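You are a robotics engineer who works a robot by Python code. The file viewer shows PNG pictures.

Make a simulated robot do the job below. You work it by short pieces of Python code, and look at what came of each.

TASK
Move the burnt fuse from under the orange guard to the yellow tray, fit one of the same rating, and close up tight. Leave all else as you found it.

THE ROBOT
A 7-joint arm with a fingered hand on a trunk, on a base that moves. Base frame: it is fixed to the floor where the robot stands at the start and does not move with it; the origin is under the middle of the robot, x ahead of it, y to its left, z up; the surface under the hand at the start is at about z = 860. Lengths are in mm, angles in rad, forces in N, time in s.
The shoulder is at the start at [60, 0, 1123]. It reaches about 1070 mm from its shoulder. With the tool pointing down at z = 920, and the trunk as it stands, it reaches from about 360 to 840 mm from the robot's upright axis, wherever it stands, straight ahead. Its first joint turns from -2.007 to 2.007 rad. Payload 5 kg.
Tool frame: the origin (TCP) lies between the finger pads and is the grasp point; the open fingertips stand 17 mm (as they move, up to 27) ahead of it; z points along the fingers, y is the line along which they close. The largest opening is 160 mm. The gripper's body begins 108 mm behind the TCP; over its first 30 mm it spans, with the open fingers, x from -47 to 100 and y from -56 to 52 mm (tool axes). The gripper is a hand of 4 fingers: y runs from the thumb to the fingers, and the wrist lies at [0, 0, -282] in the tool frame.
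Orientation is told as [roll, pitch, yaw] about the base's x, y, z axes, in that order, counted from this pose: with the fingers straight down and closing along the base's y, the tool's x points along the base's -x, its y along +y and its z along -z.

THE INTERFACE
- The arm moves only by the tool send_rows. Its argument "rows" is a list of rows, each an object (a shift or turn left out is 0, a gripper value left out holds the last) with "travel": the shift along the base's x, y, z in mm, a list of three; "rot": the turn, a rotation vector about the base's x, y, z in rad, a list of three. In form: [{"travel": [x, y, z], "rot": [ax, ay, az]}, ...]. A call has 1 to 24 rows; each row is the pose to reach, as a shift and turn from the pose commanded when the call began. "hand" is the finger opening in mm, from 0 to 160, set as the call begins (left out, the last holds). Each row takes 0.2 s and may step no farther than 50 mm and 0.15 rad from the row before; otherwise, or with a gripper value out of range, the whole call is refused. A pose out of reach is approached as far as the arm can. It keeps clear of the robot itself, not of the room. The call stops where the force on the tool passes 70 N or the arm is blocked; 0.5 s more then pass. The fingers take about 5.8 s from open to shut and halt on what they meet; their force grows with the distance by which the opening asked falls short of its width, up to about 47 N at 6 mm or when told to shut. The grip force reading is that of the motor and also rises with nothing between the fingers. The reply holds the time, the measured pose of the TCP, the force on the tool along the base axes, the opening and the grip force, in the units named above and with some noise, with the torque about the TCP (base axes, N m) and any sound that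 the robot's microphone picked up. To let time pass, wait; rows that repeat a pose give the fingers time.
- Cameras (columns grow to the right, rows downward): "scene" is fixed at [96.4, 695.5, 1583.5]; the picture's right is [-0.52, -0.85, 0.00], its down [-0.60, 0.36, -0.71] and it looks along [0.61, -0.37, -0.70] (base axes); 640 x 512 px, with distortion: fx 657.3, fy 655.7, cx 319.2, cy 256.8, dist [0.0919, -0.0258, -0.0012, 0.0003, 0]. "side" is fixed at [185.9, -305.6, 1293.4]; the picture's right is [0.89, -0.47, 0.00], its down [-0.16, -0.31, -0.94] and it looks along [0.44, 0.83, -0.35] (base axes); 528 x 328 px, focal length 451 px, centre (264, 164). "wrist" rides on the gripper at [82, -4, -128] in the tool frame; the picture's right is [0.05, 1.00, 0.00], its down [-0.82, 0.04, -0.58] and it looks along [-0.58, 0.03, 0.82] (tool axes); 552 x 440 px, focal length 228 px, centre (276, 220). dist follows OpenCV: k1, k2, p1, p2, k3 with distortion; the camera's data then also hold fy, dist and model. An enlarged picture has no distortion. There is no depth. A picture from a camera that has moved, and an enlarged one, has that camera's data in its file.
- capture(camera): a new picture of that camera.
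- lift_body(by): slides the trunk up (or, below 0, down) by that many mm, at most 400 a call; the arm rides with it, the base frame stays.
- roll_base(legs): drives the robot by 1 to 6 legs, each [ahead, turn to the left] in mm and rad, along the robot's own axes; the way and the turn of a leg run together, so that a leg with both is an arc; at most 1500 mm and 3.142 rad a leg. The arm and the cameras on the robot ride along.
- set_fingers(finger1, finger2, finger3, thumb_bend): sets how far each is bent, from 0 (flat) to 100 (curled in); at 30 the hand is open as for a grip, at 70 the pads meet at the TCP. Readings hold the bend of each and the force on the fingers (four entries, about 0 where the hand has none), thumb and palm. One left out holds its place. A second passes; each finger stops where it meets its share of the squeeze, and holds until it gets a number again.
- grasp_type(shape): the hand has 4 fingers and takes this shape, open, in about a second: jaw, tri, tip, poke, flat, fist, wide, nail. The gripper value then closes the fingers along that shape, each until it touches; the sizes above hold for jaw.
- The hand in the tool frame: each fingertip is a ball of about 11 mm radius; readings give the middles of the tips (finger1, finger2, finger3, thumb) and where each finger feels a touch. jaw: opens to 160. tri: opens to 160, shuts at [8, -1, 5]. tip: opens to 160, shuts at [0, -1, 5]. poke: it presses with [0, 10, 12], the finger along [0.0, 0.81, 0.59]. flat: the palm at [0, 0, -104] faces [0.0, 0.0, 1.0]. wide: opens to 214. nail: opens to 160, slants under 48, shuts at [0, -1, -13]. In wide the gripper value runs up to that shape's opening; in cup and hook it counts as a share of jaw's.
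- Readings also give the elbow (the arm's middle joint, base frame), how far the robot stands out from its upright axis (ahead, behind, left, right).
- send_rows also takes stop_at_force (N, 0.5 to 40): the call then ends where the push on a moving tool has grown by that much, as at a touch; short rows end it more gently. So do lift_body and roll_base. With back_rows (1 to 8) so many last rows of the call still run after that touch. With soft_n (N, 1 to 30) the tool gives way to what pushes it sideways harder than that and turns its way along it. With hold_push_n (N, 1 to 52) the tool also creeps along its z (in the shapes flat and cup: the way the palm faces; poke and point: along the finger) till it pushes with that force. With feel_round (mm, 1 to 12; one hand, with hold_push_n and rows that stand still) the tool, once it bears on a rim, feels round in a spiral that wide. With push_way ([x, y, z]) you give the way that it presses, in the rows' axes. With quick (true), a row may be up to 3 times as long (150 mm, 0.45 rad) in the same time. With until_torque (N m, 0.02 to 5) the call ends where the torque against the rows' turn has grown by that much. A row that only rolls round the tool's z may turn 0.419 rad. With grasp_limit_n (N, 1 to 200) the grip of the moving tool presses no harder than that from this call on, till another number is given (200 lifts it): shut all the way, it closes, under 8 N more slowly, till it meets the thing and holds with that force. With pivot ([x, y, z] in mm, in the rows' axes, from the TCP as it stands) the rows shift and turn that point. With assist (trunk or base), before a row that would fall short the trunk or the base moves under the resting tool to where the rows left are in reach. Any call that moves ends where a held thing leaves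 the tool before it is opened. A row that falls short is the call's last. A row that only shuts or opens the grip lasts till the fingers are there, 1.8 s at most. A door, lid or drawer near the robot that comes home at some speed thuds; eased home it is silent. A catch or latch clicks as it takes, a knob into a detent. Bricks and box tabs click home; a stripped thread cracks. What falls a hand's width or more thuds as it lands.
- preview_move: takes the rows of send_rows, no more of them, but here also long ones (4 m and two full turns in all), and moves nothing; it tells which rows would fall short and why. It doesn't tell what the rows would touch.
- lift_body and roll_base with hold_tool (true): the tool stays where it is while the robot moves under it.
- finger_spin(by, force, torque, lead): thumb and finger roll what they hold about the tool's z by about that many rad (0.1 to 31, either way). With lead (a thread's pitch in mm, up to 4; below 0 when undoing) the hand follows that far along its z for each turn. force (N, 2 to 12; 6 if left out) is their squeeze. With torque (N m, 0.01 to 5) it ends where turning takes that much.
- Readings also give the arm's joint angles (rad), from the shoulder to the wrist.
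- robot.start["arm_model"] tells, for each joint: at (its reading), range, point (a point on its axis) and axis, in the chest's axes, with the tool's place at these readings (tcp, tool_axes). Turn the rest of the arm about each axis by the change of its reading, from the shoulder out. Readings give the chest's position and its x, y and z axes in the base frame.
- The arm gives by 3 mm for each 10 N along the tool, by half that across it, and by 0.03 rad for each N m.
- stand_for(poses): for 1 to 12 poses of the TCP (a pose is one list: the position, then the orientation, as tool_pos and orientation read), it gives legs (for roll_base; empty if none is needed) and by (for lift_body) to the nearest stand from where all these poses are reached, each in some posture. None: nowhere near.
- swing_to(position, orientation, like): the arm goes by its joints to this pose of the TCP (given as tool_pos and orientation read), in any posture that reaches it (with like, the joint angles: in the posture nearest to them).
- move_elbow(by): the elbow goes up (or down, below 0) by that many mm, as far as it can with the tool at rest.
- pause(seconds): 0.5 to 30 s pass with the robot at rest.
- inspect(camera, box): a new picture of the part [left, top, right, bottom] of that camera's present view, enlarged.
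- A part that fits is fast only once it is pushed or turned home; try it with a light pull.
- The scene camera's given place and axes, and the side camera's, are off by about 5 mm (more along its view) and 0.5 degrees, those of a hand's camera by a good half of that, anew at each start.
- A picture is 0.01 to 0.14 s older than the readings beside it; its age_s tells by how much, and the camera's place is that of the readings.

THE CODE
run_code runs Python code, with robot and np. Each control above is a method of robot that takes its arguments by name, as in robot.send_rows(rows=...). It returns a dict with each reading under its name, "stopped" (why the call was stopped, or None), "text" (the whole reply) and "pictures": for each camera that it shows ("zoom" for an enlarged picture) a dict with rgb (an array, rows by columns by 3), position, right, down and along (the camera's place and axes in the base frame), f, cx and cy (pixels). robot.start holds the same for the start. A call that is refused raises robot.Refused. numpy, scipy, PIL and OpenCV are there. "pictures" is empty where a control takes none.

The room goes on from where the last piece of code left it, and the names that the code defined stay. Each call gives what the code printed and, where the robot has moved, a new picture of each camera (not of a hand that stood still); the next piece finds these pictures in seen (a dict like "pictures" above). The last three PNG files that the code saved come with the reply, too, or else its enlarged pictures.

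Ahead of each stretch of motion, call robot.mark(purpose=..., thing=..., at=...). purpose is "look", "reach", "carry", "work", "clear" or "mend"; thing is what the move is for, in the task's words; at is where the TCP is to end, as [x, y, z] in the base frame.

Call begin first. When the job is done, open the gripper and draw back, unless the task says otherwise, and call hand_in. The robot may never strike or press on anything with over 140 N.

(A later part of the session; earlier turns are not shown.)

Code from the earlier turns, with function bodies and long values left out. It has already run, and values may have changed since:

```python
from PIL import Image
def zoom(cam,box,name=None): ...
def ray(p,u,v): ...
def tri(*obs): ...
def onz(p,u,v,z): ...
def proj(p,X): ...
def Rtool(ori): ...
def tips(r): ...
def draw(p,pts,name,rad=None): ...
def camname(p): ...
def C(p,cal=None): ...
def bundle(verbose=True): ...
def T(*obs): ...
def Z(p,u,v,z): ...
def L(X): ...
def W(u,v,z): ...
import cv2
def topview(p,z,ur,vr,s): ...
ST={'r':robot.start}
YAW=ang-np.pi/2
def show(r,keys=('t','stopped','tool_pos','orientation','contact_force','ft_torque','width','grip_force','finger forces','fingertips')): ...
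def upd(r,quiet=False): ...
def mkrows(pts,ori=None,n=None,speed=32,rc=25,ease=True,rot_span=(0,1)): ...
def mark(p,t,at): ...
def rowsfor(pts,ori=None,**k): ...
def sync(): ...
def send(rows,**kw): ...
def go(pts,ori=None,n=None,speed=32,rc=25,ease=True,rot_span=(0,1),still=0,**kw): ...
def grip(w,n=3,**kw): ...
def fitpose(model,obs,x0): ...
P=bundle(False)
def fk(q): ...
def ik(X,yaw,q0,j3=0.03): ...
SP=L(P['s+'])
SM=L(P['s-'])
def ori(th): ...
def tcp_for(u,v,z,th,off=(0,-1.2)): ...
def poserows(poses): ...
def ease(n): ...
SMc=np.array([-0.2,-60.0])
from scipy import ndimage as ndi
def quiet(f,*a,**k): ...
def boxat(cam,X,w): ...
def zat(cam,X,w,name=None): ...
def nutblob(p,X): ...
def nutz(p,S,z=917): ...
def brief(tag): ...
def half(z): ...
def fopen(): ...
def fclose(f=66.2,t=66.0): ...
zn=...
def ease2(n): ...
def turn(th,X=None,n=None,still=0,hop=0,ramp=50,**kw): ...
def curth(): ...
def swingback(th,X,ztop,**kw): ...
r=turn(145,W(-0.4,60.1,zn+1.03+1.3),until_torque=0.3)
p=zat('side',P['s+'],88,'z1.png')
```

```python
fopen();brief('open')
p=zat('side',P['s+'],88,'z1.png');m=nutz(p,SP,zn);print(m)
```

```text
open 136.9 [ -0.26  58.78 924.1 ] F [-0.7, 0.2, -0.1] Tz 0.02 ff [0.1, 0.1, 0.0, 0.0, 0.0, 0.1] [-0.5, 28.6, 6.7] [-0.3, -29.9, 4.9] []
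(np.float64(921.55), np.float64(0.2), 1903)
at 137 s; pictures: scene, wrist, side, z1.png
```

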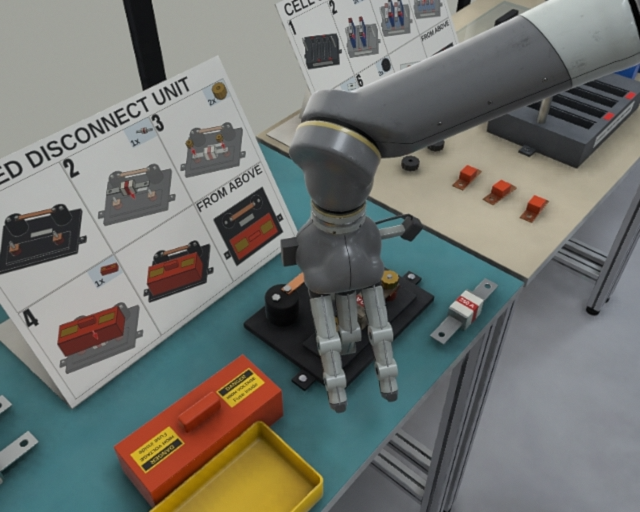

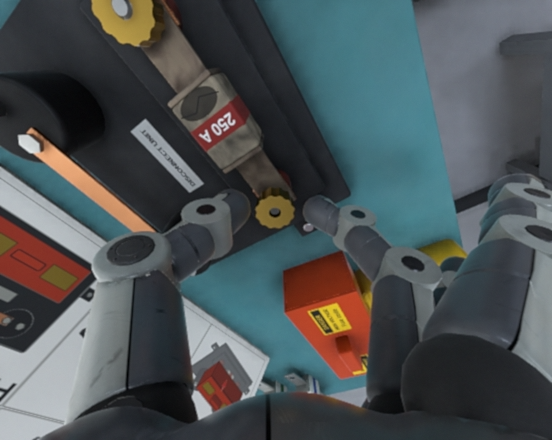

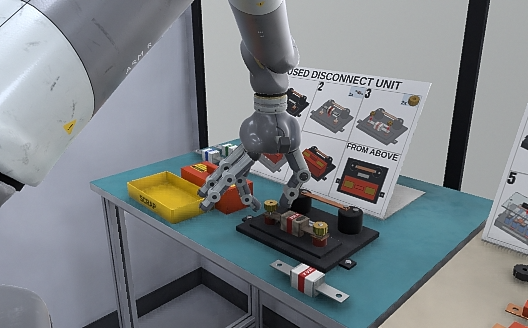

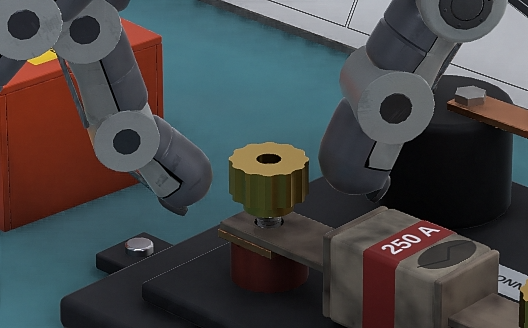

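```python
r=quiet(go,[W(-0.4,60.6,921.8)],ori(145),n=1)
r=fclose(66,66);brief('close')
NP=np.array([-86.,62.])
mark('carry','left thumb nut of the burnt fuse',W(*NP,879))
if min(r['finger forces'][1],r['finger forces'][4])>4:
    r=go([W(-0.4,60.3,942)],ori(145),n=5,stop_at_force=7)
p=zat('side',W(0,60,925),88,'z1.png');print(nutz(p,SP,940));c1=zoom('wrist',[220,170,330,258],'z2.png')
```

```text
close 138.7 [ -0.36  59.44 923.2 ] F [2.8, -0.5, 0.4] Tz 0.01 ff [0.0, 11.1, 0.1, 0.0, 13.7, 0.1] [0.7, 22.1, 8.4] [-0.1, -20.6, 4.0] ['touch: [-, [0.0, 13.9, 6.7], -, [0.2, -11.1, 4.9]]']
t 140.2; stopped None; tool_pos [562.7, 392.0, 943.6]; orientation [-0.003, 0.001, 1.274]; contact_force [0.5, 0.5, -0.2]; ft_torque [0.01, 0.01, -0.02]; width 139.9; grip_force 8.6; finger forces [0.0, 8.1, 0.1, 0.0, 8.2, 0.0]; fingertips [[30.8, 125.5, -17.0], [0.1, 20.1, 5.6], [-30.1, 127.3, -17.7], [-0.5, -23.8, 5.4]]; local [ -1.25  59.62 943.6 ]
['touch: [-, [-0.4, 11.8, 7.2], -, [0.5, -12.9, 4.2]]', "joints allow a turn about the tool's z of: [6.283, -0.873]"]
cmd local [ -0.4  60.3 942. ] [0.0, 0.0, 1.276]
(np.float64(941.9), np.float64(1.9), 1625)
at 140 s; pictures: scene, wrist, side, z1.png, z2.png
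```

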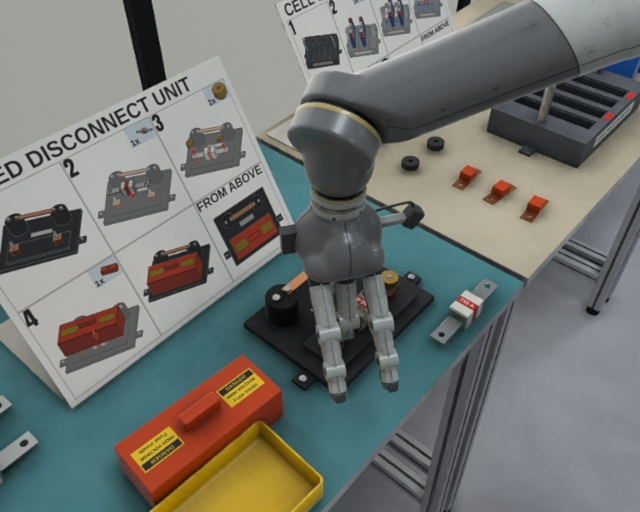

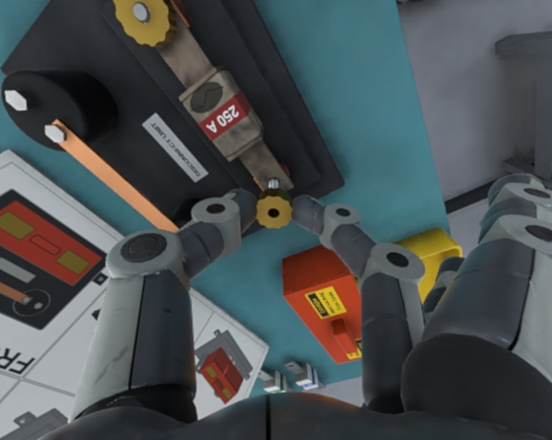

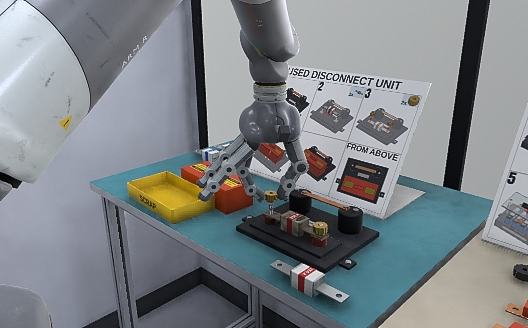

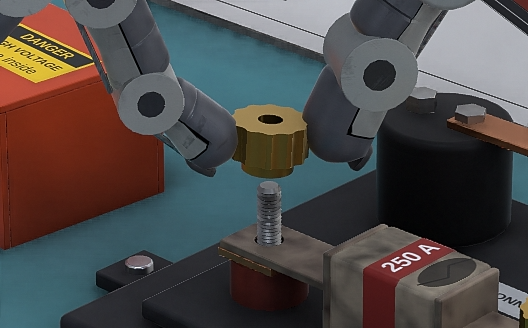

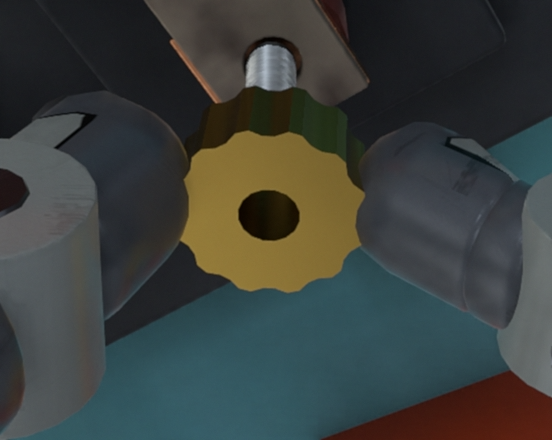

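```python
NP=np.array([-86.,55.])
r=go([W(-30,59,946),W(*NP,940),W(*NP,886)],ori(92),rc=30,rot_span=(0.12,1))
r=go([W(*NP,876.5)],ori(92),n=5,ease=False,stop_at_force=2.5)
p=zat('side',W(*NP,880),88,'z1.png');c1=zoom('wrist',[220,170,330,258],'z2.png');b=zat('scene',W(*NP,880),107,'z3.png')
```

```text
t 142.6; stopped None; tool_pos [482.4, 361.7, 887.2]; orientation [0.0, -0.004, 0.355]; contact_force [-0.1, 0.7, -1.0]; ft_torque [0.01, -0.01, 0.0]; width 137.8; grip_force 9.1; finger forces [0.0, 9.2, 0.1, 0.0, 9.2, 0.1]; fingertips [[30.8, 125.5, -17.0], [0.0, 20.6, 5.7], [-30.1, 127.3, -17.7], [-0.1, -22.4, 4.1]]; local [-86.99  55.76 887.2 ]
['touch: [-, [0.5, 13.9, 6.5], -, [0.7, -11.6, 4.9]]', "joints allow a turn about the tool's z of: [5.934, -2.094]"]
cmd local [-86.  55. 886.] [0.0, 0.0, 0.351]
t 144.3; stopped stopped in row 5: the force on the tool changed by as much as was asked; the commanded pose now lies on the row's line, as far along as the tool got; tool_pos [484.2, 361.4, 879.6]; orientation [-0.004, -0.003, 0.356]; contact_force [0.1, -0.5, 2.4]; ft_torque [-0.08, -0.03, 0.06]; width 138.3; grip_force 10.0; finger forces [0.0, 8.9, 0.1, 0.0, 11.6, 0.0]; fingertips [[30.8, 125.5, -17.0], [0.0, 20.6, 5.7], [-30.1, 127.3, -17.7], [0.2, -22.3, 4.8]]; local [-85.37  54.92 879.6 ]
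['touch: [-, [0.4, 13.7, 7.3], -, [-0.4, -14.7, 9.2]]', "joints allow a turn about the tool's z of: [5.934, -2.094]", "stopped in row 5: the force on the tool changed by as much as was asked; the commanded pose now lies on the row's line, as far along as the tool got"]
cmd local [-85.37  54.92 879.6 ] [-0.004, -0.003, 0.356]
at 144 s; pictures: scene, wrist, side, z1.png, z2.png, z3.png
```

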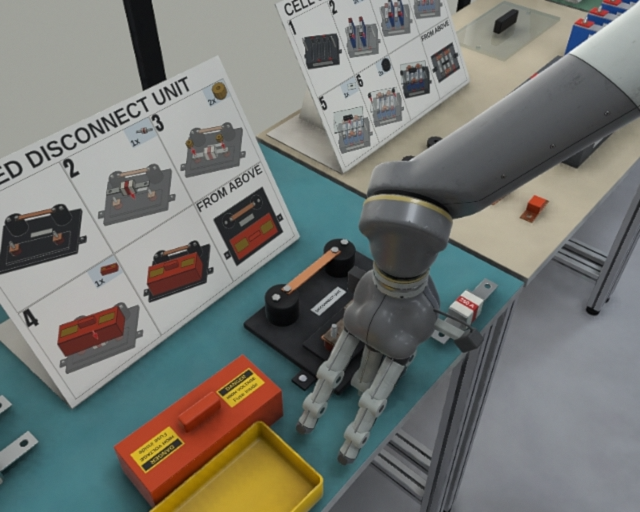

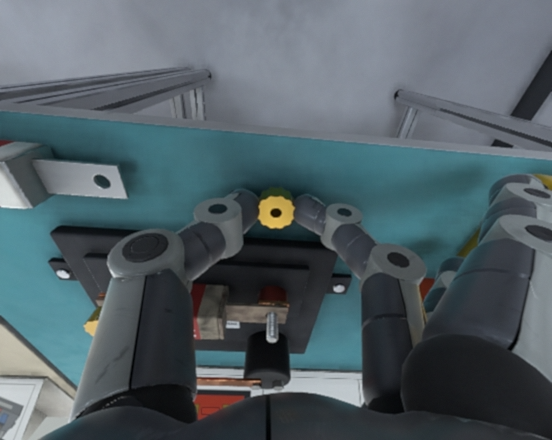

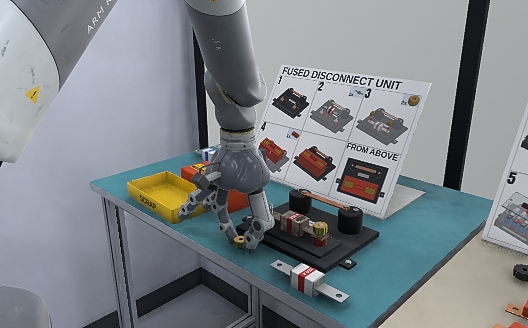

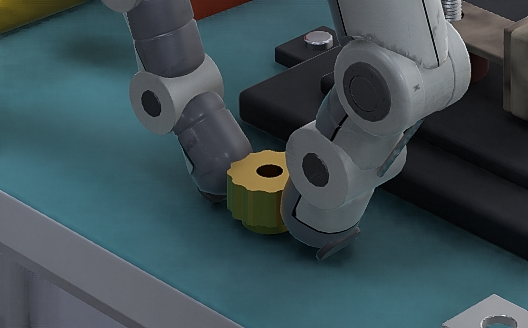

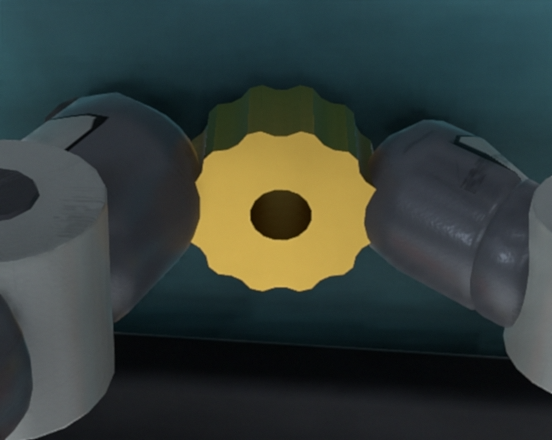

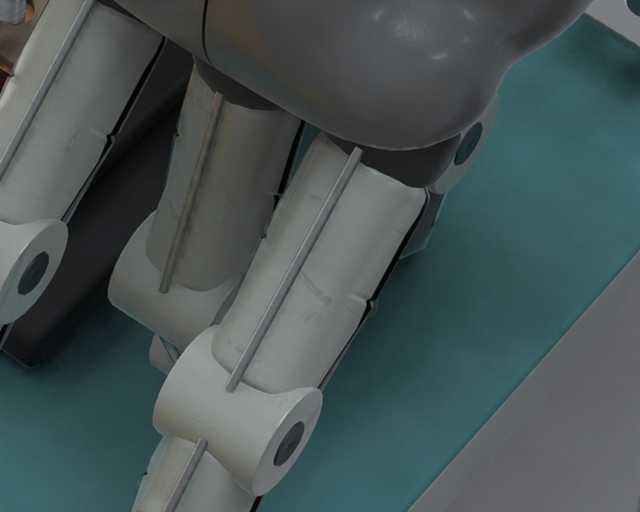

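```python
mark('clear','left thumb nut of the burnt fuse',W(*NP,930))
fopen();brief('open')
mark('reach','right thumb nut of the burnt fuse',W(*SMc,916.5))
r=go([W(NP[0]+.5,NP[1],946),W(-0.3,-60.1,952),W(-0.3,-60.1,936)],ori(-35),n=23,rc=25,ease=False,rot_span=(0.12,0.97))
r=go([W(-0.3,-60.1,916.3)],ori(-35),n=4,stop_at_force=5)
p=zat('side',W(*NP,880),88,'z1.png');c0=zoom('wrist',[220,170,330,258],'z2.png');b=zat('scene',W(*NP,880),107,'z3.png')
bp,bb=nutblob(p,W(*NP,877)),nutblob(b,W(*NP,877));X,e=T((p,*bp[1:3]),(b,*bb[1:3]));print(L(X),e);NPm=L(X)
```

```text
open 145.6 [-84.51  54.   878.7 ] F [0.1, -0.6, -0.4] Tz 0.0 ff [0.1, 0.1, 0.0, 0.0, 0.1, 0.0] [-0.4, 28.7, 6.2] [-0.2, -29.9, 3.9] []
t 150.6; stopped None; tool_pos [599.0, 277.0, 935.7]; orientation [-0.001, 0.003, -1.867]; contact_force [0.1, 0.0, 0.0]; ft_torque [0.02, -0.02, 0.02]; width 144.8; grip_force 0.0; finger forces [0.0, 0.0, 0.0, 0.0, 0.0, 0.0]; fingertips [[30.8, 125.5, -17.0], [-0.4, 28.7, 6.2], [-30.1, 127.3, -17.7], [-0.3, -29.5, 4.2]]; local [ -2.45 -60.96 935.7 ]
["joints allow a turn about the tool's z of: [4.189, -3.84]"]
cmd local [ -0.3 -60.1 936. ] [0.0, 0.0, -1.866]
t 151.9; stopped None; tool_pos [598.2, 279.2, 915.9]; orientation [-0.001, 0.003, -1.865]; contact_force [0.4, -0.5, 0.5]; ft_torque [0.01, 0.0, 0.01]; width 144.8; grip_force 0.1; finger forces [0.0, 0.0, 0.0, 0.0, 0.0, 0.0]; fingertips [[30.8, 125.5, -17.0], [-0.4, 28.7, 6.2], [-30.1, 127.3, -17.7], [-0.3, -29.5, 4.2]]; local [ -2.53 -58.62 915.9 ]
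["joints allow a turn about the tool's z of: [4.014, -3.84]"]
cmd local [ -0.3 -60.1 916.3] [0.0, 0.0, -1.866]
Traceback (most recent call last):
  File "code41", line 8, in <module>
    bp,bb=nutblob(p,W(*NP,877)),nutblob(b,W(*NP,877));X,e=T((p,*bp[1:3]),(b,*bb[1:3]));print(L(X),e);NPm=L(X)
                                                                             ~~^^^^^
TypeError: 'NoneType' object is not subscriptable
at 152 s; pictures: scene, wrist, side, z1.png, z2.png, z3.png
```

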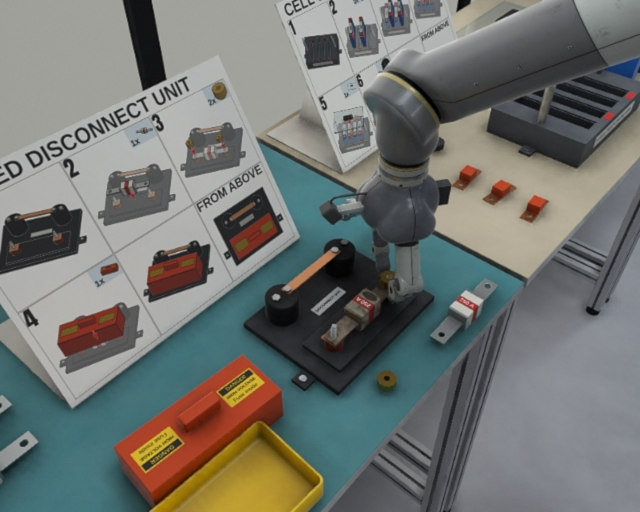

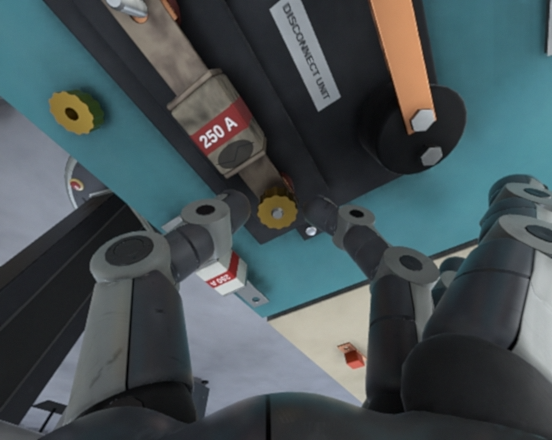

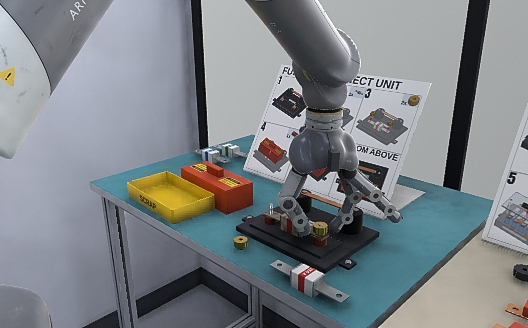

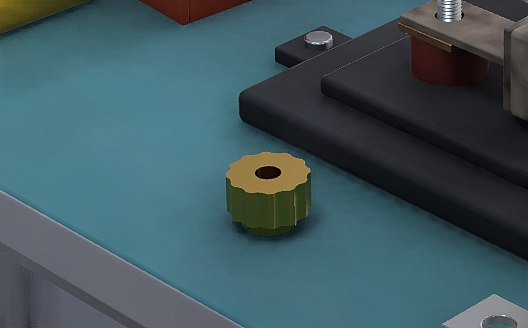

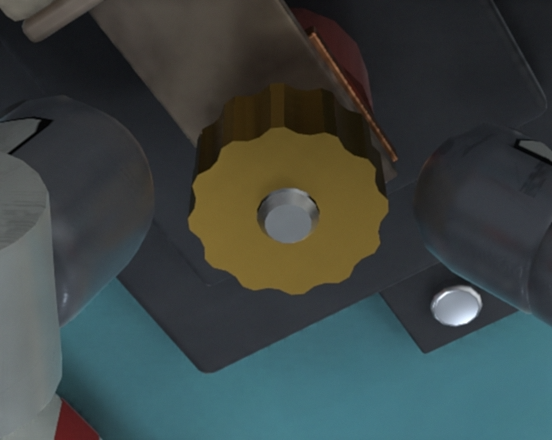

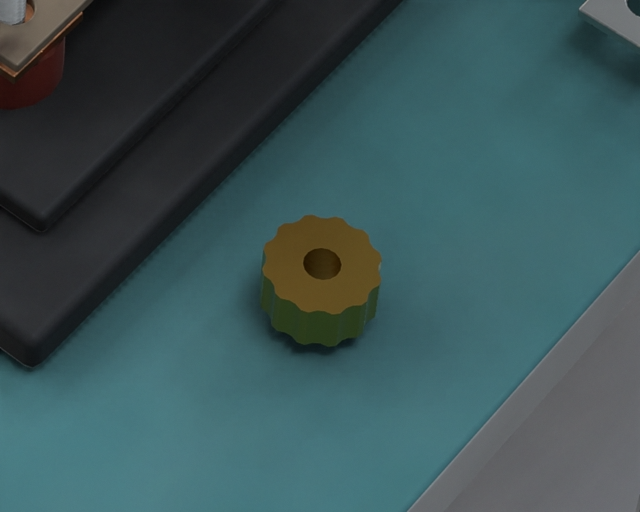

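```python
X,e=T((p,267.5,172.5),(b,322,264));NPm=L(X);print(NPm,e)
mark('work','right thumb nut of the burnt fuse',W(*SMc,923))
r=fclose(68.5,66.5);brief('close')
c0=zoom('wrist',[220,170,330,258],'z1.png')
r=turn(-15,W(0.5,-60.2,916.5),n=6,until_torque=0.45)
c1=zoom('wrist',[220,170,330,258],'z2.png');p=zat('side',P['s-'],88,'z3.png');print(nutz(p,SM))
```

```text
[-86.29  55.54 878.18] [0.17 0.17]
close 153.2 [ -2.62 -59.86 918.4 ] F [-0.9, -0.8, 2.4] Tz -0.04 ff [0.0, 13.0, 0.1, 0.0, 13.9, 0.0] [0.4, 21.8, 8.3] [-0.3, -21.1, 4.6] ['touch: [-, [1.3, 14.3, 8.1], -, [-0.1, -10.9, 4.8]]']
t 154.8; stopped None; tool_pos [600.7, 277.7, 917.7]; orientation [0.005, 0.0, -1.525]; contact_force [1.7, -2.3, 3.4]; ft_torque [0.04, -0.01, -0.03]; width 139.2; grip_force 10.1; finger forces [0.0, 10.6, 0.0, 0.1, 9.0, 0.0]; fingertips [[30.8, 125.5, -17.0], [0.5, 20.3, 8.9], [-30.1, 127.3, -17.7], [-0.3, -22.4, 6.3]]; local [ -0.62 -60.82 917.7 ]
['touch: [-, [1.2, 13.2, 8.6], -, [0.0, -12.8, 5.9]]', "joints allow a turn about the tool's z of: [4.363, -3.491]"]
cmd local [  0.5 -60.2 916.5] [0.0, 0.0, -1.517]
(np.float64(916.6), np.float64(4.5), 2307)
at 155 s; pictures: scene, wrist, side, z1.png, z2.png, z3.png
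```

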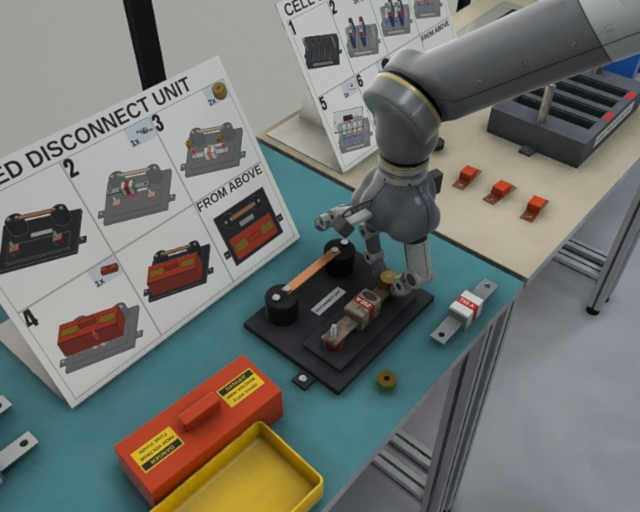

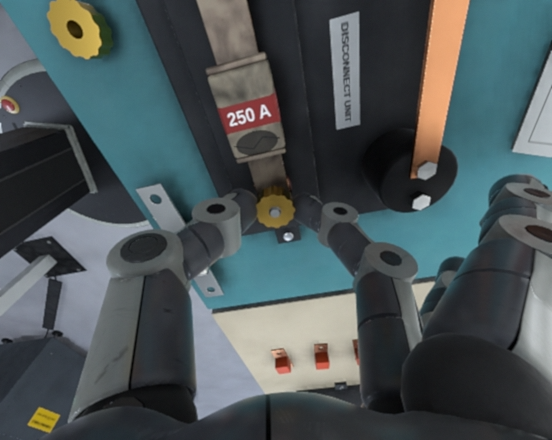

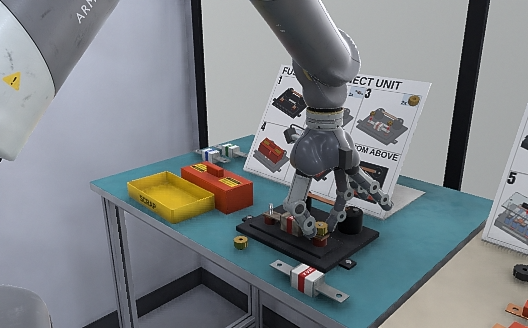

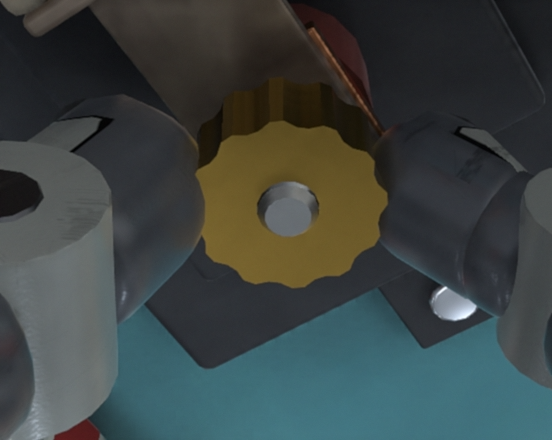

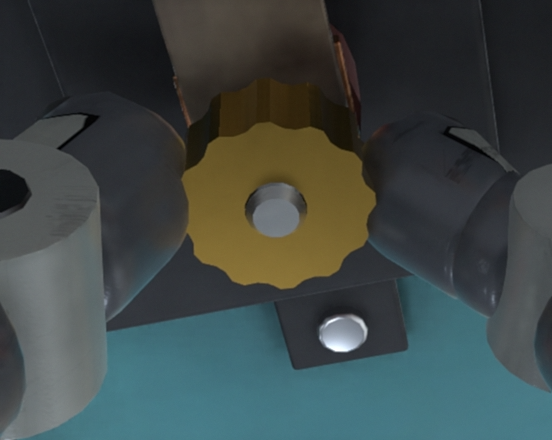

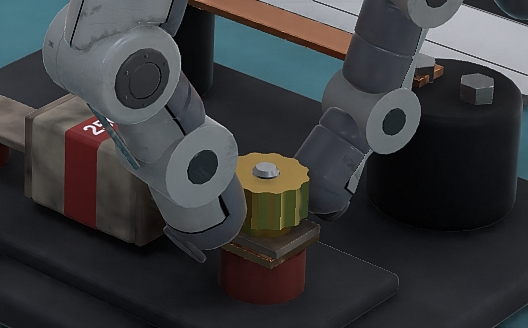

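```python
def nutblob(p,X):
    hsv=cv2.cvtColor(cv2.GaussianBlur(p['rgb'],(3,3),0),cv2.COLOR_RGB2HSV).astype(int);q=C(p)
    ring=np.array([proj(q,np.array(X)+8*np.array([np.cos(a),np.sin(a),0])) for a in np.linspace(0,6.28,40)]).astype(int)
    ref=np.median(hsv[ring[:,1],ring[:,0]],axis=0)
    if not (12<=ref[0]<=32 and ref[1]>70): return None
    m=(abs(hsv[...,0]-ref[0])<=4)&(abs(hsv[...,1]-ref[1])<45)&(abs(hsv[...,2]-ref[2])<0.2*ref[2])
    m=ndi.binary_opening(m,iterations=2);lab,n=ndi.label(m)
    u0,v0=proj(q,X);best=None
    for i in range(1,n+1):
        k=ndi.binary_fill_holes(lab==i);ys,xs=np.nonzero(k)
        if len(xs)<600: continue
        d=np.hypot(xs.mean()-u0,ys.mean()-v0)
        if best is None or d<best[0]: best=(d,xs.mean()+.5,ys.mean()+.5,len(xs))
    return best
SMt=(0.5,-60.0)
r=quiet(turn,36,W(*SMt,917.2),until_torque=0.4);brief('turn');tot=71
zn=916.65+tot/288;print(zn,nutz(zat('scene',P['s-'],107),SM,zn))
for i in range(20):
    if r['stopped']: break
    h=half(zn)
    fopen();quiet(turn,-h,W(*SMt,zn-0.3))
    r=fclose()
    if min(r['finger forces'][1],r['finger forces'][4])<2: brief('weak');break
    dz=2*h/288
    r=quiet(turn,h,W(*SMt,zn+dz+1.0),until_torque=0.4);brief('turn');tot+=2*h
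    p=zat('scene',P['s-'],107);m=nutz(p,SM,zn+dz);print(round(tot),m)
    if m is None: break
    bad=abs(m[0]-zn-dz)>0.4
    zn=m[0]
    if bad or tot>1470: break
Image.fromarray(p['rgb']).save('z1.png');c1=zoom('wrist',[220,170,330,258],'z2.png')
```

```text
turn 156.1 [  0.86 -60.78 917.2 ] F [4.0, 0.3, 1.1] Tz -0.05 ff [0.0, 8.6, 0.0, 0.0, 5.1, 0.0] [0.5, 20.3, 8.9] [-0.5, -23.6, 4.5] ['touch: [-, [1.4, 12.8, 8.7], -, [-0.6, -14.3, 4.7]]']
916.8965277777778 (np.float64(916.95), np.float64(0.8), 6371)
turn 161.4 [ -0.94 -60.19 916.2 ] F [1.6, 1.6, -1.3] Tz -0.04 ff [0.0, 9.0, 0.0, 0.0, 6.9, 0.1] [0.8, 19.9, 7.2] [-0.3, -23.6, 4.6] ['touch: [-, [0.6, 12.5, 6.6], -, [-0.3, -13.1, 3.5]]']
143 (np.float64(917.15), np.float64(0.4), 6282)
turn 166.4 [ -1.82 -61.27 918.3 ] F [0.2, -0.7, -2.6] Tz -0.05 ff [0.1, 12.6, 0.0, 0.1, 13.1, 0.0] [-0.2, 20.9, 8.3] [-0.3, -21.1, 3.8] ['touch: [-, [-0.8, 14.5, 9.3], -, [1.2, -12.1, 4.4]]']
215 (np.float64(917.4), np.float64(0.2), 6245)
turn 171.5 [ -0.78 -60.04 918.5 ] F [-0.2, -0.9, -2.2] Tz -0.03 ff [0.0, 13.2, 0.1, 0.0, 13.9, 0.0] [0.4, 21.4, 7.4] [0.0, -22.0, 4.4] ['touch: [-, [1.4, 14.4, 8.5], -, [0.5, -11.9, 5.0]]']
287 (np.float64(917.65), np.float64(0.5), 6313)
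turn 176.5 [  0.38 -59.36 919.1 ] F [-0.4, -0.2, -0.9] Tz -0.03 ff [0.1, 8.1, 0.0, 0.0, 8.1, 0.1] [-0.2, 20.4, 7.4] [0.7, -23.4, 4.8] ['touch: [-, [0.4, 12.5, 7.1], -, [0.2, -12.9, 5.0]]']
360 (np.float64(917.9), np.float64(0.3), 6293)
turn 181.6 [ -0.47 -60.35 918.7 ] F [-3.0, -2.0, -0.9] Tz -0.04 ff [0.1, 11.5, 0.1, 0.1, 14.6, 0.0] [0.5, 21.0, 7.3] [0.5, -21.0, 5.3] ['touch: [-, [-0.9, 13.7, 7.4], -, [0.5, -11.4, 4.4]]']
434 (np.float64(918.1), np.float64(0.2), 6253)
turn 186.6 [ -0.43 -60.57 916.9 ] F [-1.3, -0.9, -0.5] Tz 0.0 ff [0.1, 12.1, 0.0, 0.0, 13.4, 0.1] [-0.1, 20.6, 6.3] [0.3, -21.7, 4.4] ['touch: [-, [1.3, 14.7, 6.6], -, [-1.6, -11.3, 4.6]]']
509 (np.float64(918.4), np.float64(0.3), 6297)
turn 191.9 [  0.45 -60.12 919.  ] F [0.3, 1.3, -3.0] Tz -0.04 ff [0.0, 8.9, 0.0, 0.0, 7.5, 0.0] [-0.5, 21.1, 6.7] [0.5, -24.0, 3.5] ['touch: [-, [-0.3, 13.2, 7.1], -, [-0.2, -11.9, 3.7]]']
586 (np.float64(918.6), np.float64(0.4), 6292)
turn 197.1 [ -0.03 -59.97 919.2 ] F [1.2, -1.6, -2.3] Tz -0.01 ff [0.0, 3.6, 0.0, 0.1, 4.3, 0.0] [0.2, 22.7, 6.5] [0.5, -23.7, 5.4] ['touch: [-, [-0.1, 13.8, 7.0], -, [-0.3, -13.0, 5.7]]']
664 (np.float64(918.85), np.float64(0.9), 6380)
turn 202.5 [ -1.45 -60.13 920.7 ] F [0.6, -1.1, 0.5] Tz -0.05 ff [0.0, 5.9, 0.1, 0.0, 6.7, 0.1] [0.1, 21.7, 8.2] [-0.4, -22.3, 6.0] ['touch: [-, [-0.4, 14.3, 7.4], -, [-1.0, -11.7, 5.6]]']
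743 (np.float64(919.1), np.float64(0.6), 6353)
turn 207.8 [ -0.63 -59.88 920.2 ] F [0.5, -1.4, 0.7] Tz 0.04 ff [0.0, 5.0, 0.0, 0.0, 5.8, 0.0] [0.5, 21.3, 7.3] [-0.9, -23.2, 5.3] ['touch: [-, [-0.7, 13.2, 8.0], -, [-0.7, -12.2, 4.6]]']
824 (np.float64(919.4), np.float64(0.9), 6389)
turn 213.1 [ -0.38 -59.75 920.4 ] F [-0.3, -1.2, -0.6] Tz -0.06 ff [0.1, 4.4, 0.0, 0.1, 5.5, 0.0] [-0.6, 21.2, 6.9] [0.1, -22.8, 5.3] ['touch: [-, [0.4, 12.7, 6.6], -, [-0.2, -11.9, 5.1]]']
907 (np.float64(919.65), np.float64(0.7), 6356)
turn 218.5 [ -0.43 -60.89 918.8 ] F [-0.2, -2.9, -3.0] Tz -0.06 ff [0.0, 10.7, 0.1, 0.0, 12.3, 0.0] [-0.3, 20.9, 6.3] [0.5, -22.2, 4.4] ['touch: [-, [1.9, 12.6, 7.3], -, [-1.0, -11.8, 4.8]]']
992 (np.float64(919.9), np.float64(0.1), 6283)
turn 223.3 [ -1.1  -60.99 920.9 ] F [-3.0, -1.9, 0.0] Tz -0.01 ff [0.0, 11.5, 0.1, 0.0, 14.6, 0.0] [0.4, 21.9, 8.1] [-0.5, -21.3, 5.0] ['touch: [-, [0.7, 13.8, 8.0], -, [-0.3, -12.2, 5.1]]']
1079 (np.float64(920.2), np.float64(0.1), 6280)
turn 228.7 [ -1.35 -60.48 920.6 ] F [-0.5, 0.0, -1.4] Tz -0.05 ff [0.0, 11.9, 0.0, 0.1, 13.1, 0.0] [0.3, 20.8, 7.5] [-0.6, -21.8, 4.9] ['touch: [-, [0.7, 13.4, 7.9], -, [-1.0, -11.7, 5.3]]']
1169 (np.float64(920.55), np.float64(0.2), 6297)
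turn 234.3 [  0.26 -60.69 920.9 ] F [1.2, -0.9, -2.4] Tz -0.07 ff [0.0, 12.2, 0.1, 0.1, 12.5, 0.0] [0.1, 20.7, 7.7] [-0.5, -22.7, 4.1] ['touch: [-, [0.7, 13.1, 7.0], -, [-1.5, -12.3, 5.1]]']
1261 (np.float64(920.85), np.float64(0.2), 6295)
turn 240.0 [ -0.47 -60.35 921.2 ] F [-0.7, -0.9, -0.7] Tz -0.05 ff [0.0, 8.3, 0.1, 0.1, 10.1, 0.0] [-0.2, 20.4, 6.9] [0.6, -22.0, 3.8] ['touch: [-, [-0.5, 13.2, 5.5], -, [-0.7, -11.9, 5.7]]']
1356 (np.float64(921.2), np.float64(0.3), 6313)
turn 245.5 [ -0.12 -59.94 921.1 ] F [-0.1, -0.5, -1.0] Tz -0.04 ff [0.0, 8.2, 0.0, 0.0, 9.1, 0.0] [-0.1, 21.1, 7.0] [0.8, -21.6, 4.8] ['touch: [-, [0.3, 13.2, 6.5], -, [-0.4, -11.5, 4.6]]']
1452 (np.float64(921.5), np.float64(0.7), 6332)
turn 251.1 [ -0.28 -60.1  921.8 ] F [1.0, 0.7, 0.2] Tz 0.01 ff [0.1, 7.0, 0.0, 0.1, 5.9, 0.1] [-0.1, 20.4, 6.2] [-0.6, -22.2, 1.8] ['touch: [-, [0.6, 13.0, 6.0], -, [-0.2, -12.3, 3.4]]']
1548 (np.float64(922.6), np.float64(1.0), 6790)
at 251 s; pictures: scene, wrist, side, z1.png, z2.png
```

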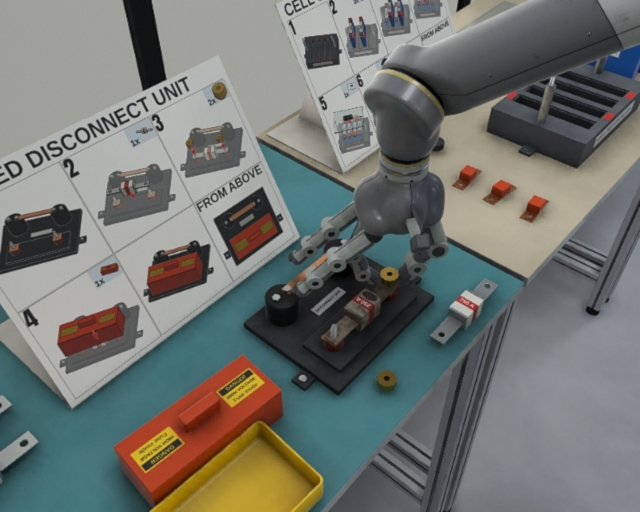

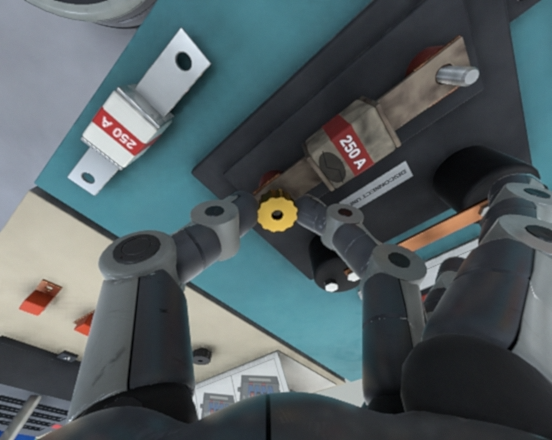

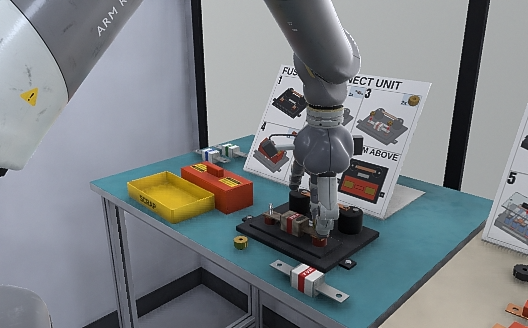

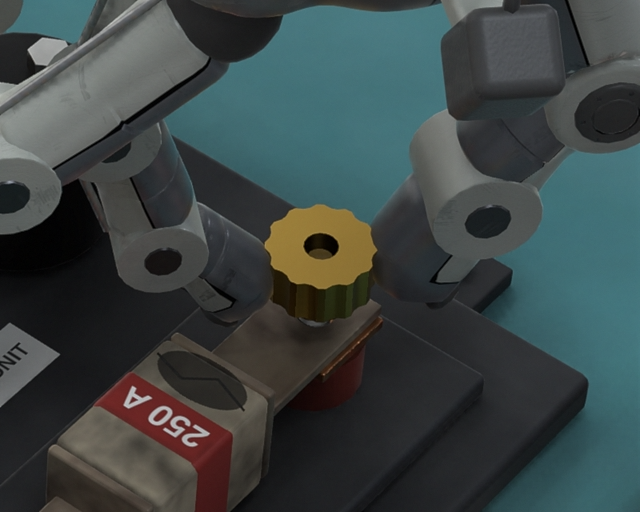

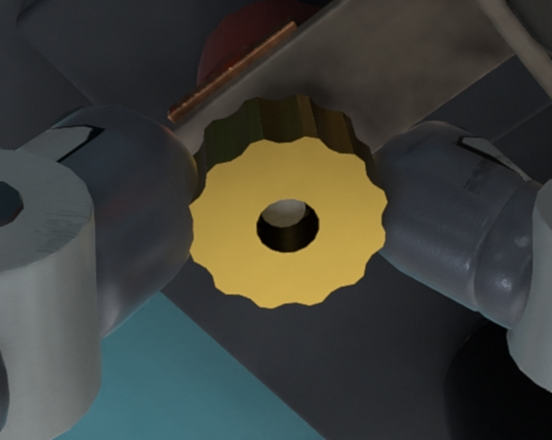

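```python
NM=np.array([15.,-168.])
mark('carry','right thumb nut of the burnt fuse',W(*NM,879))
r=go([W(0.2,-60.2,943)],ori(48),n=5,stop_at_force=7)
p=zat('scene',W(0,-60,930),107,'z1.png');print(nutz(p,SM,943));c1=zoom('wrist',[220,170,330,258],'z2.png')
```

```text
t 252.4; stopped None; tool_pos [598.9, 277.7, 942.3]; orientation [0.005, 0.0, -0.426]; contact_force [0.1, 0.1, -0.7]; ft_torque [0.0, 0.03, 0.02]; width 137.8; grip_force 9.3; finger forces [0.0, 9.2, 0.0, 0.0, 9.3, 0.0]; fingertips [[30.8, 125.5, -17.0], [-0.1, 20.4, 6.2], [-30.1, 127.3, -17.7], [-0.3, -21.9, 2.9]]; local [ -2.33 -60.27 942.3 ]
['touch: [-, [0.0, 13.5, 6.2], -, [-0.9, -12.4, 3.6]]', "joints allow a turn about the tool's z of: [5.585, -2.443]"]
cmd local [  0.2 -60.2 943. ] [0.0, 0.0, -0.417]
(np.float64(944.45), np.float64(3.4), 6695)
at 252 s; pictures: scene, wrist, side, z1.png, z2.png
```

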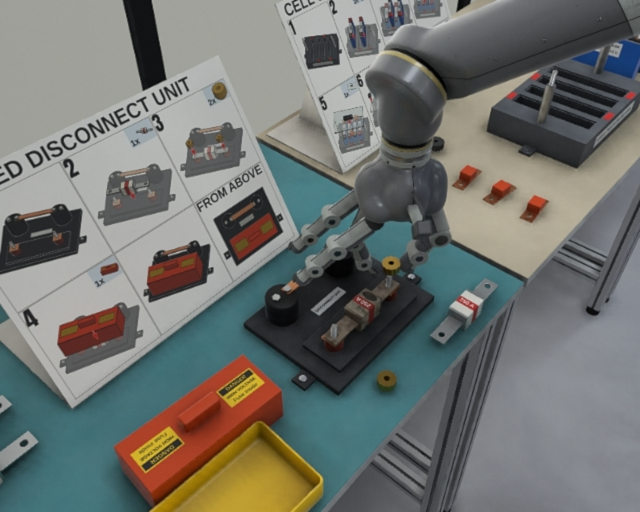

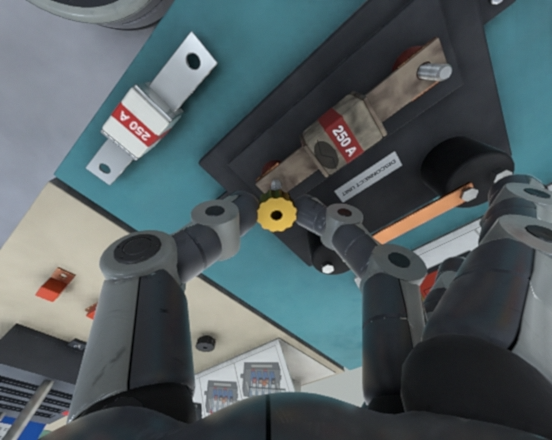

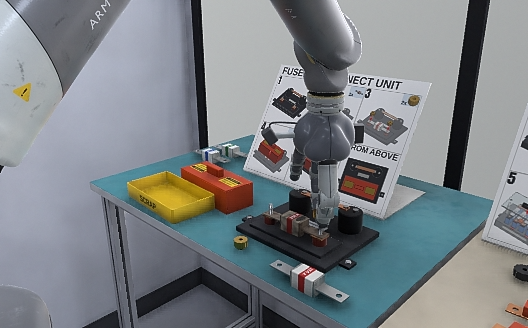

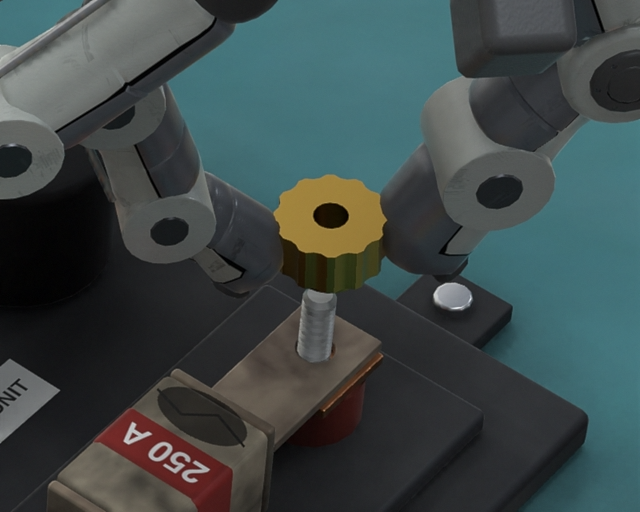

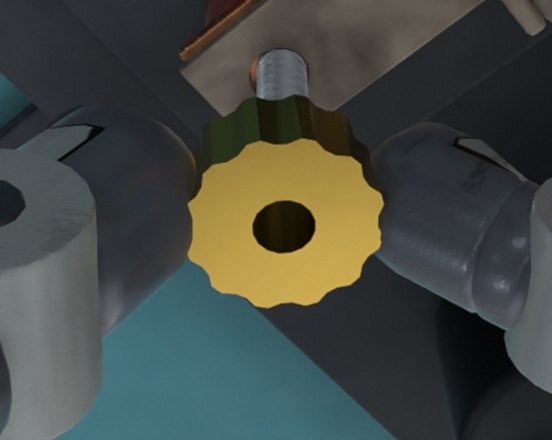

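```python
r=go([W(4,-90,947),W(*NM,942),W(*NM,886)],ori(0),rc=30,rot_span=(0.05,0.75))
r=go([W(*NM,875.5)],ori(0),n=5,ease=False,stop_at_force=4)
p=zat('side',W(*NM,880),88,'z1.png');b=zat('scene',W(*NM,880),107,'z3.png')
```

```text
t 255.0; stopped None; tool_pos [648.2, 180.1, 884.4]; orientation [0.007, -0.003, -1.26]; contact_force [0.2, -0.1, -0.8]; ft_torque [0.02, -0.01, 0.02]; width 137.8; grip_force 9.5; finger forces [0.1, 9.1, 0.0, 0.0, 9.1, 0.1]; fingertips [[30.8, 125.5, -17.0], [-0.1, 20.4, 6.2], [-30.1, 127.3, -17.7], [-0.3, -21.9, 2.9]]; local [  14.22 -168.35  884.4 ]
['touch: [-, [0.3, 13.3, 5.7], -, [0.9, -12.7, 2.5]]', "joints allow a turn about the tool's z of: [4.712, -3.142]"]
cmd local [  15. -168.  886.] [0.0, 0.0, -1.255]
t 256.7; stopped stopped in row 5: the force on the tool changed by as much as was asked; the commanded pose now lies on the row's line, as far along as the tool got; tool_pos [649.3, 181.3, 880.8]; orientation [0.005, -0.002, -1.26]; contact_force [0.5, 0.5, 6.4]; ft_torque [-0.09, 0.17, 0.02]; width 137.9; grip_force 13.2; finger forces [0.1, 9.6, 0.0, 0.0, 16.6, 0.0]; fingertips [[30.8, 125.5, -17.0], [-0.4, 21.6, 8.6], [-30.1, 127.3, -17.7], [0.6, -20.8, 7.1]]; local [  15.64 -167.55  880.8 ]
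['touch: [-, [-0.1, 13.4, 8.5], -, [0.7, -18.0, 13.7]]', "joints allow a turn about the tool's z of: [4.712, -3.142]", "stopped in row 5: the force on the tool changed by as much as was asked; the commanded pose now lies on the row's line, as far along as the tool got"]
cmd local [  15.64 -167.55  880.8 ] [0.005, -0.002, -1.26]
at 257 s; pictures: scene, wrist, side, z1.png, z3.png
```

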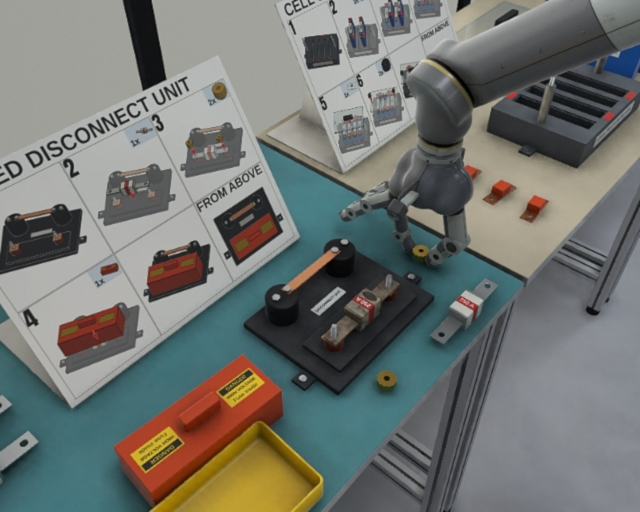

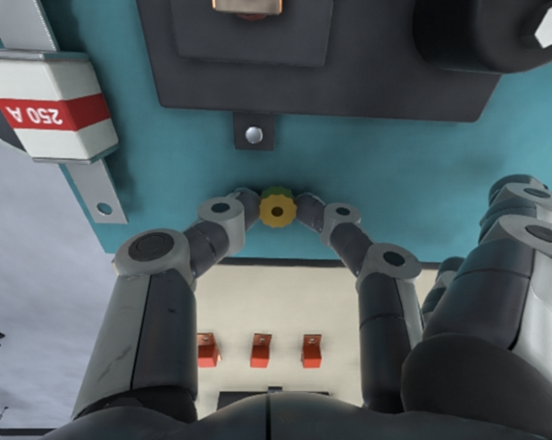

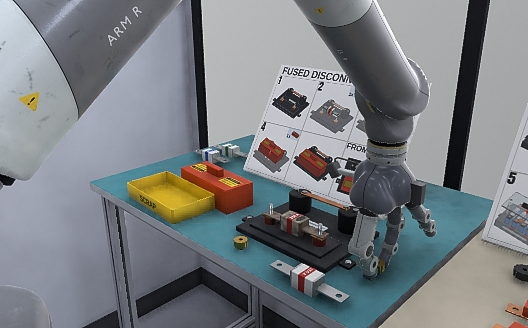

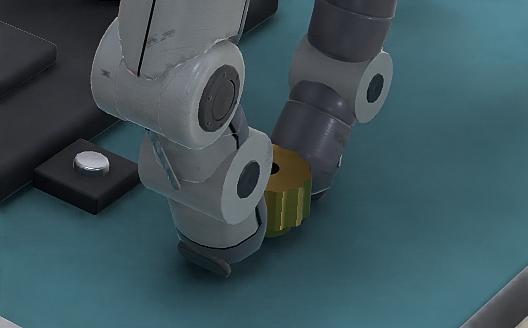

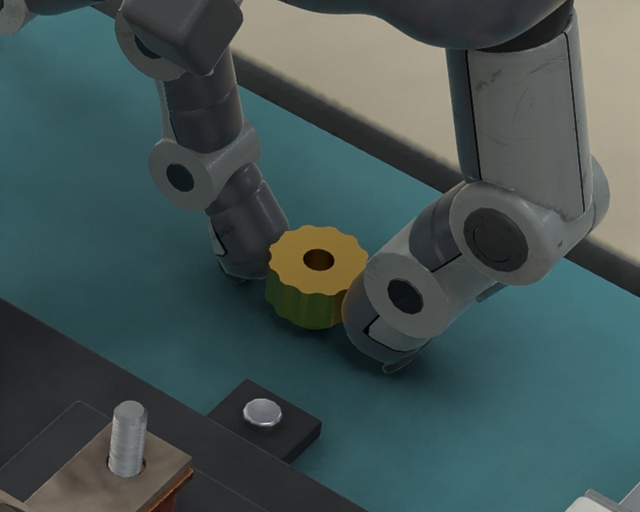

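```python
mark('clear','right thumb nut of the burnt fuse',W(*NM,940))
def fset(f,t): return upd(robot.set_fingers(finger1=0,finger2=f,finger3=0,thumb_bend=t),True)
fset(58,59);brief('open')
mark('reach','burnt fuse',W(0,0,907))
r=go([W(NM[0],NM[1],950),W(0.5,0,950),W(0.5,0,907)],ori(0),rc=22,speed=28)
p=zat('side',W(*NM,880),88,'z1.png');b=zat('scene',W(*NM,880),107,'z2.png');c1=zoom('wrist',[190,100,370,280],'z3.png')
```

```text
open 258.0 [  16.4  -168.12  882.7 ] F [3.2, 1.0, 9.2] Tz 0.01 ff [0.0, 9.6, 0.0, 0.0, 0.1, 0.0] [-0.1, 40.0, 11.4] [-0.5, -40.9, 5.7] ['touch: [-, [0.6, 41.9, 24.6], -, -]']
t 260.7; stopped None; tool_pos [581.8, 334.9, 904.6]; orientation [0.003, 0.005, -1.257]; contact_force [0.0, 0.1, -0.4]; ft_torque [0.0, 0.0, 0.0]; width 150.6; grip_force 0.2; finger forces [0.1, 0.0, 0.0, 0.1, 0.0, 0.0]; fingertips [[30.8, 125.5, -17.0], [-0.4, 30.9, 12.3], [-30.1, 127.3, -17.7], [-0.5, -35.1, 3.9]]; local [ -0.82  -0.58 904.6 ]
["joints allow a turn about the tool's z of: [4.538, -3.316]"]
cmd local [  0.5  -0.  907. ] [0.0, 0.0, -1.255]
at 261 s; pictures: scene, wrist, side, z1.png, z2.png, z3.png
```

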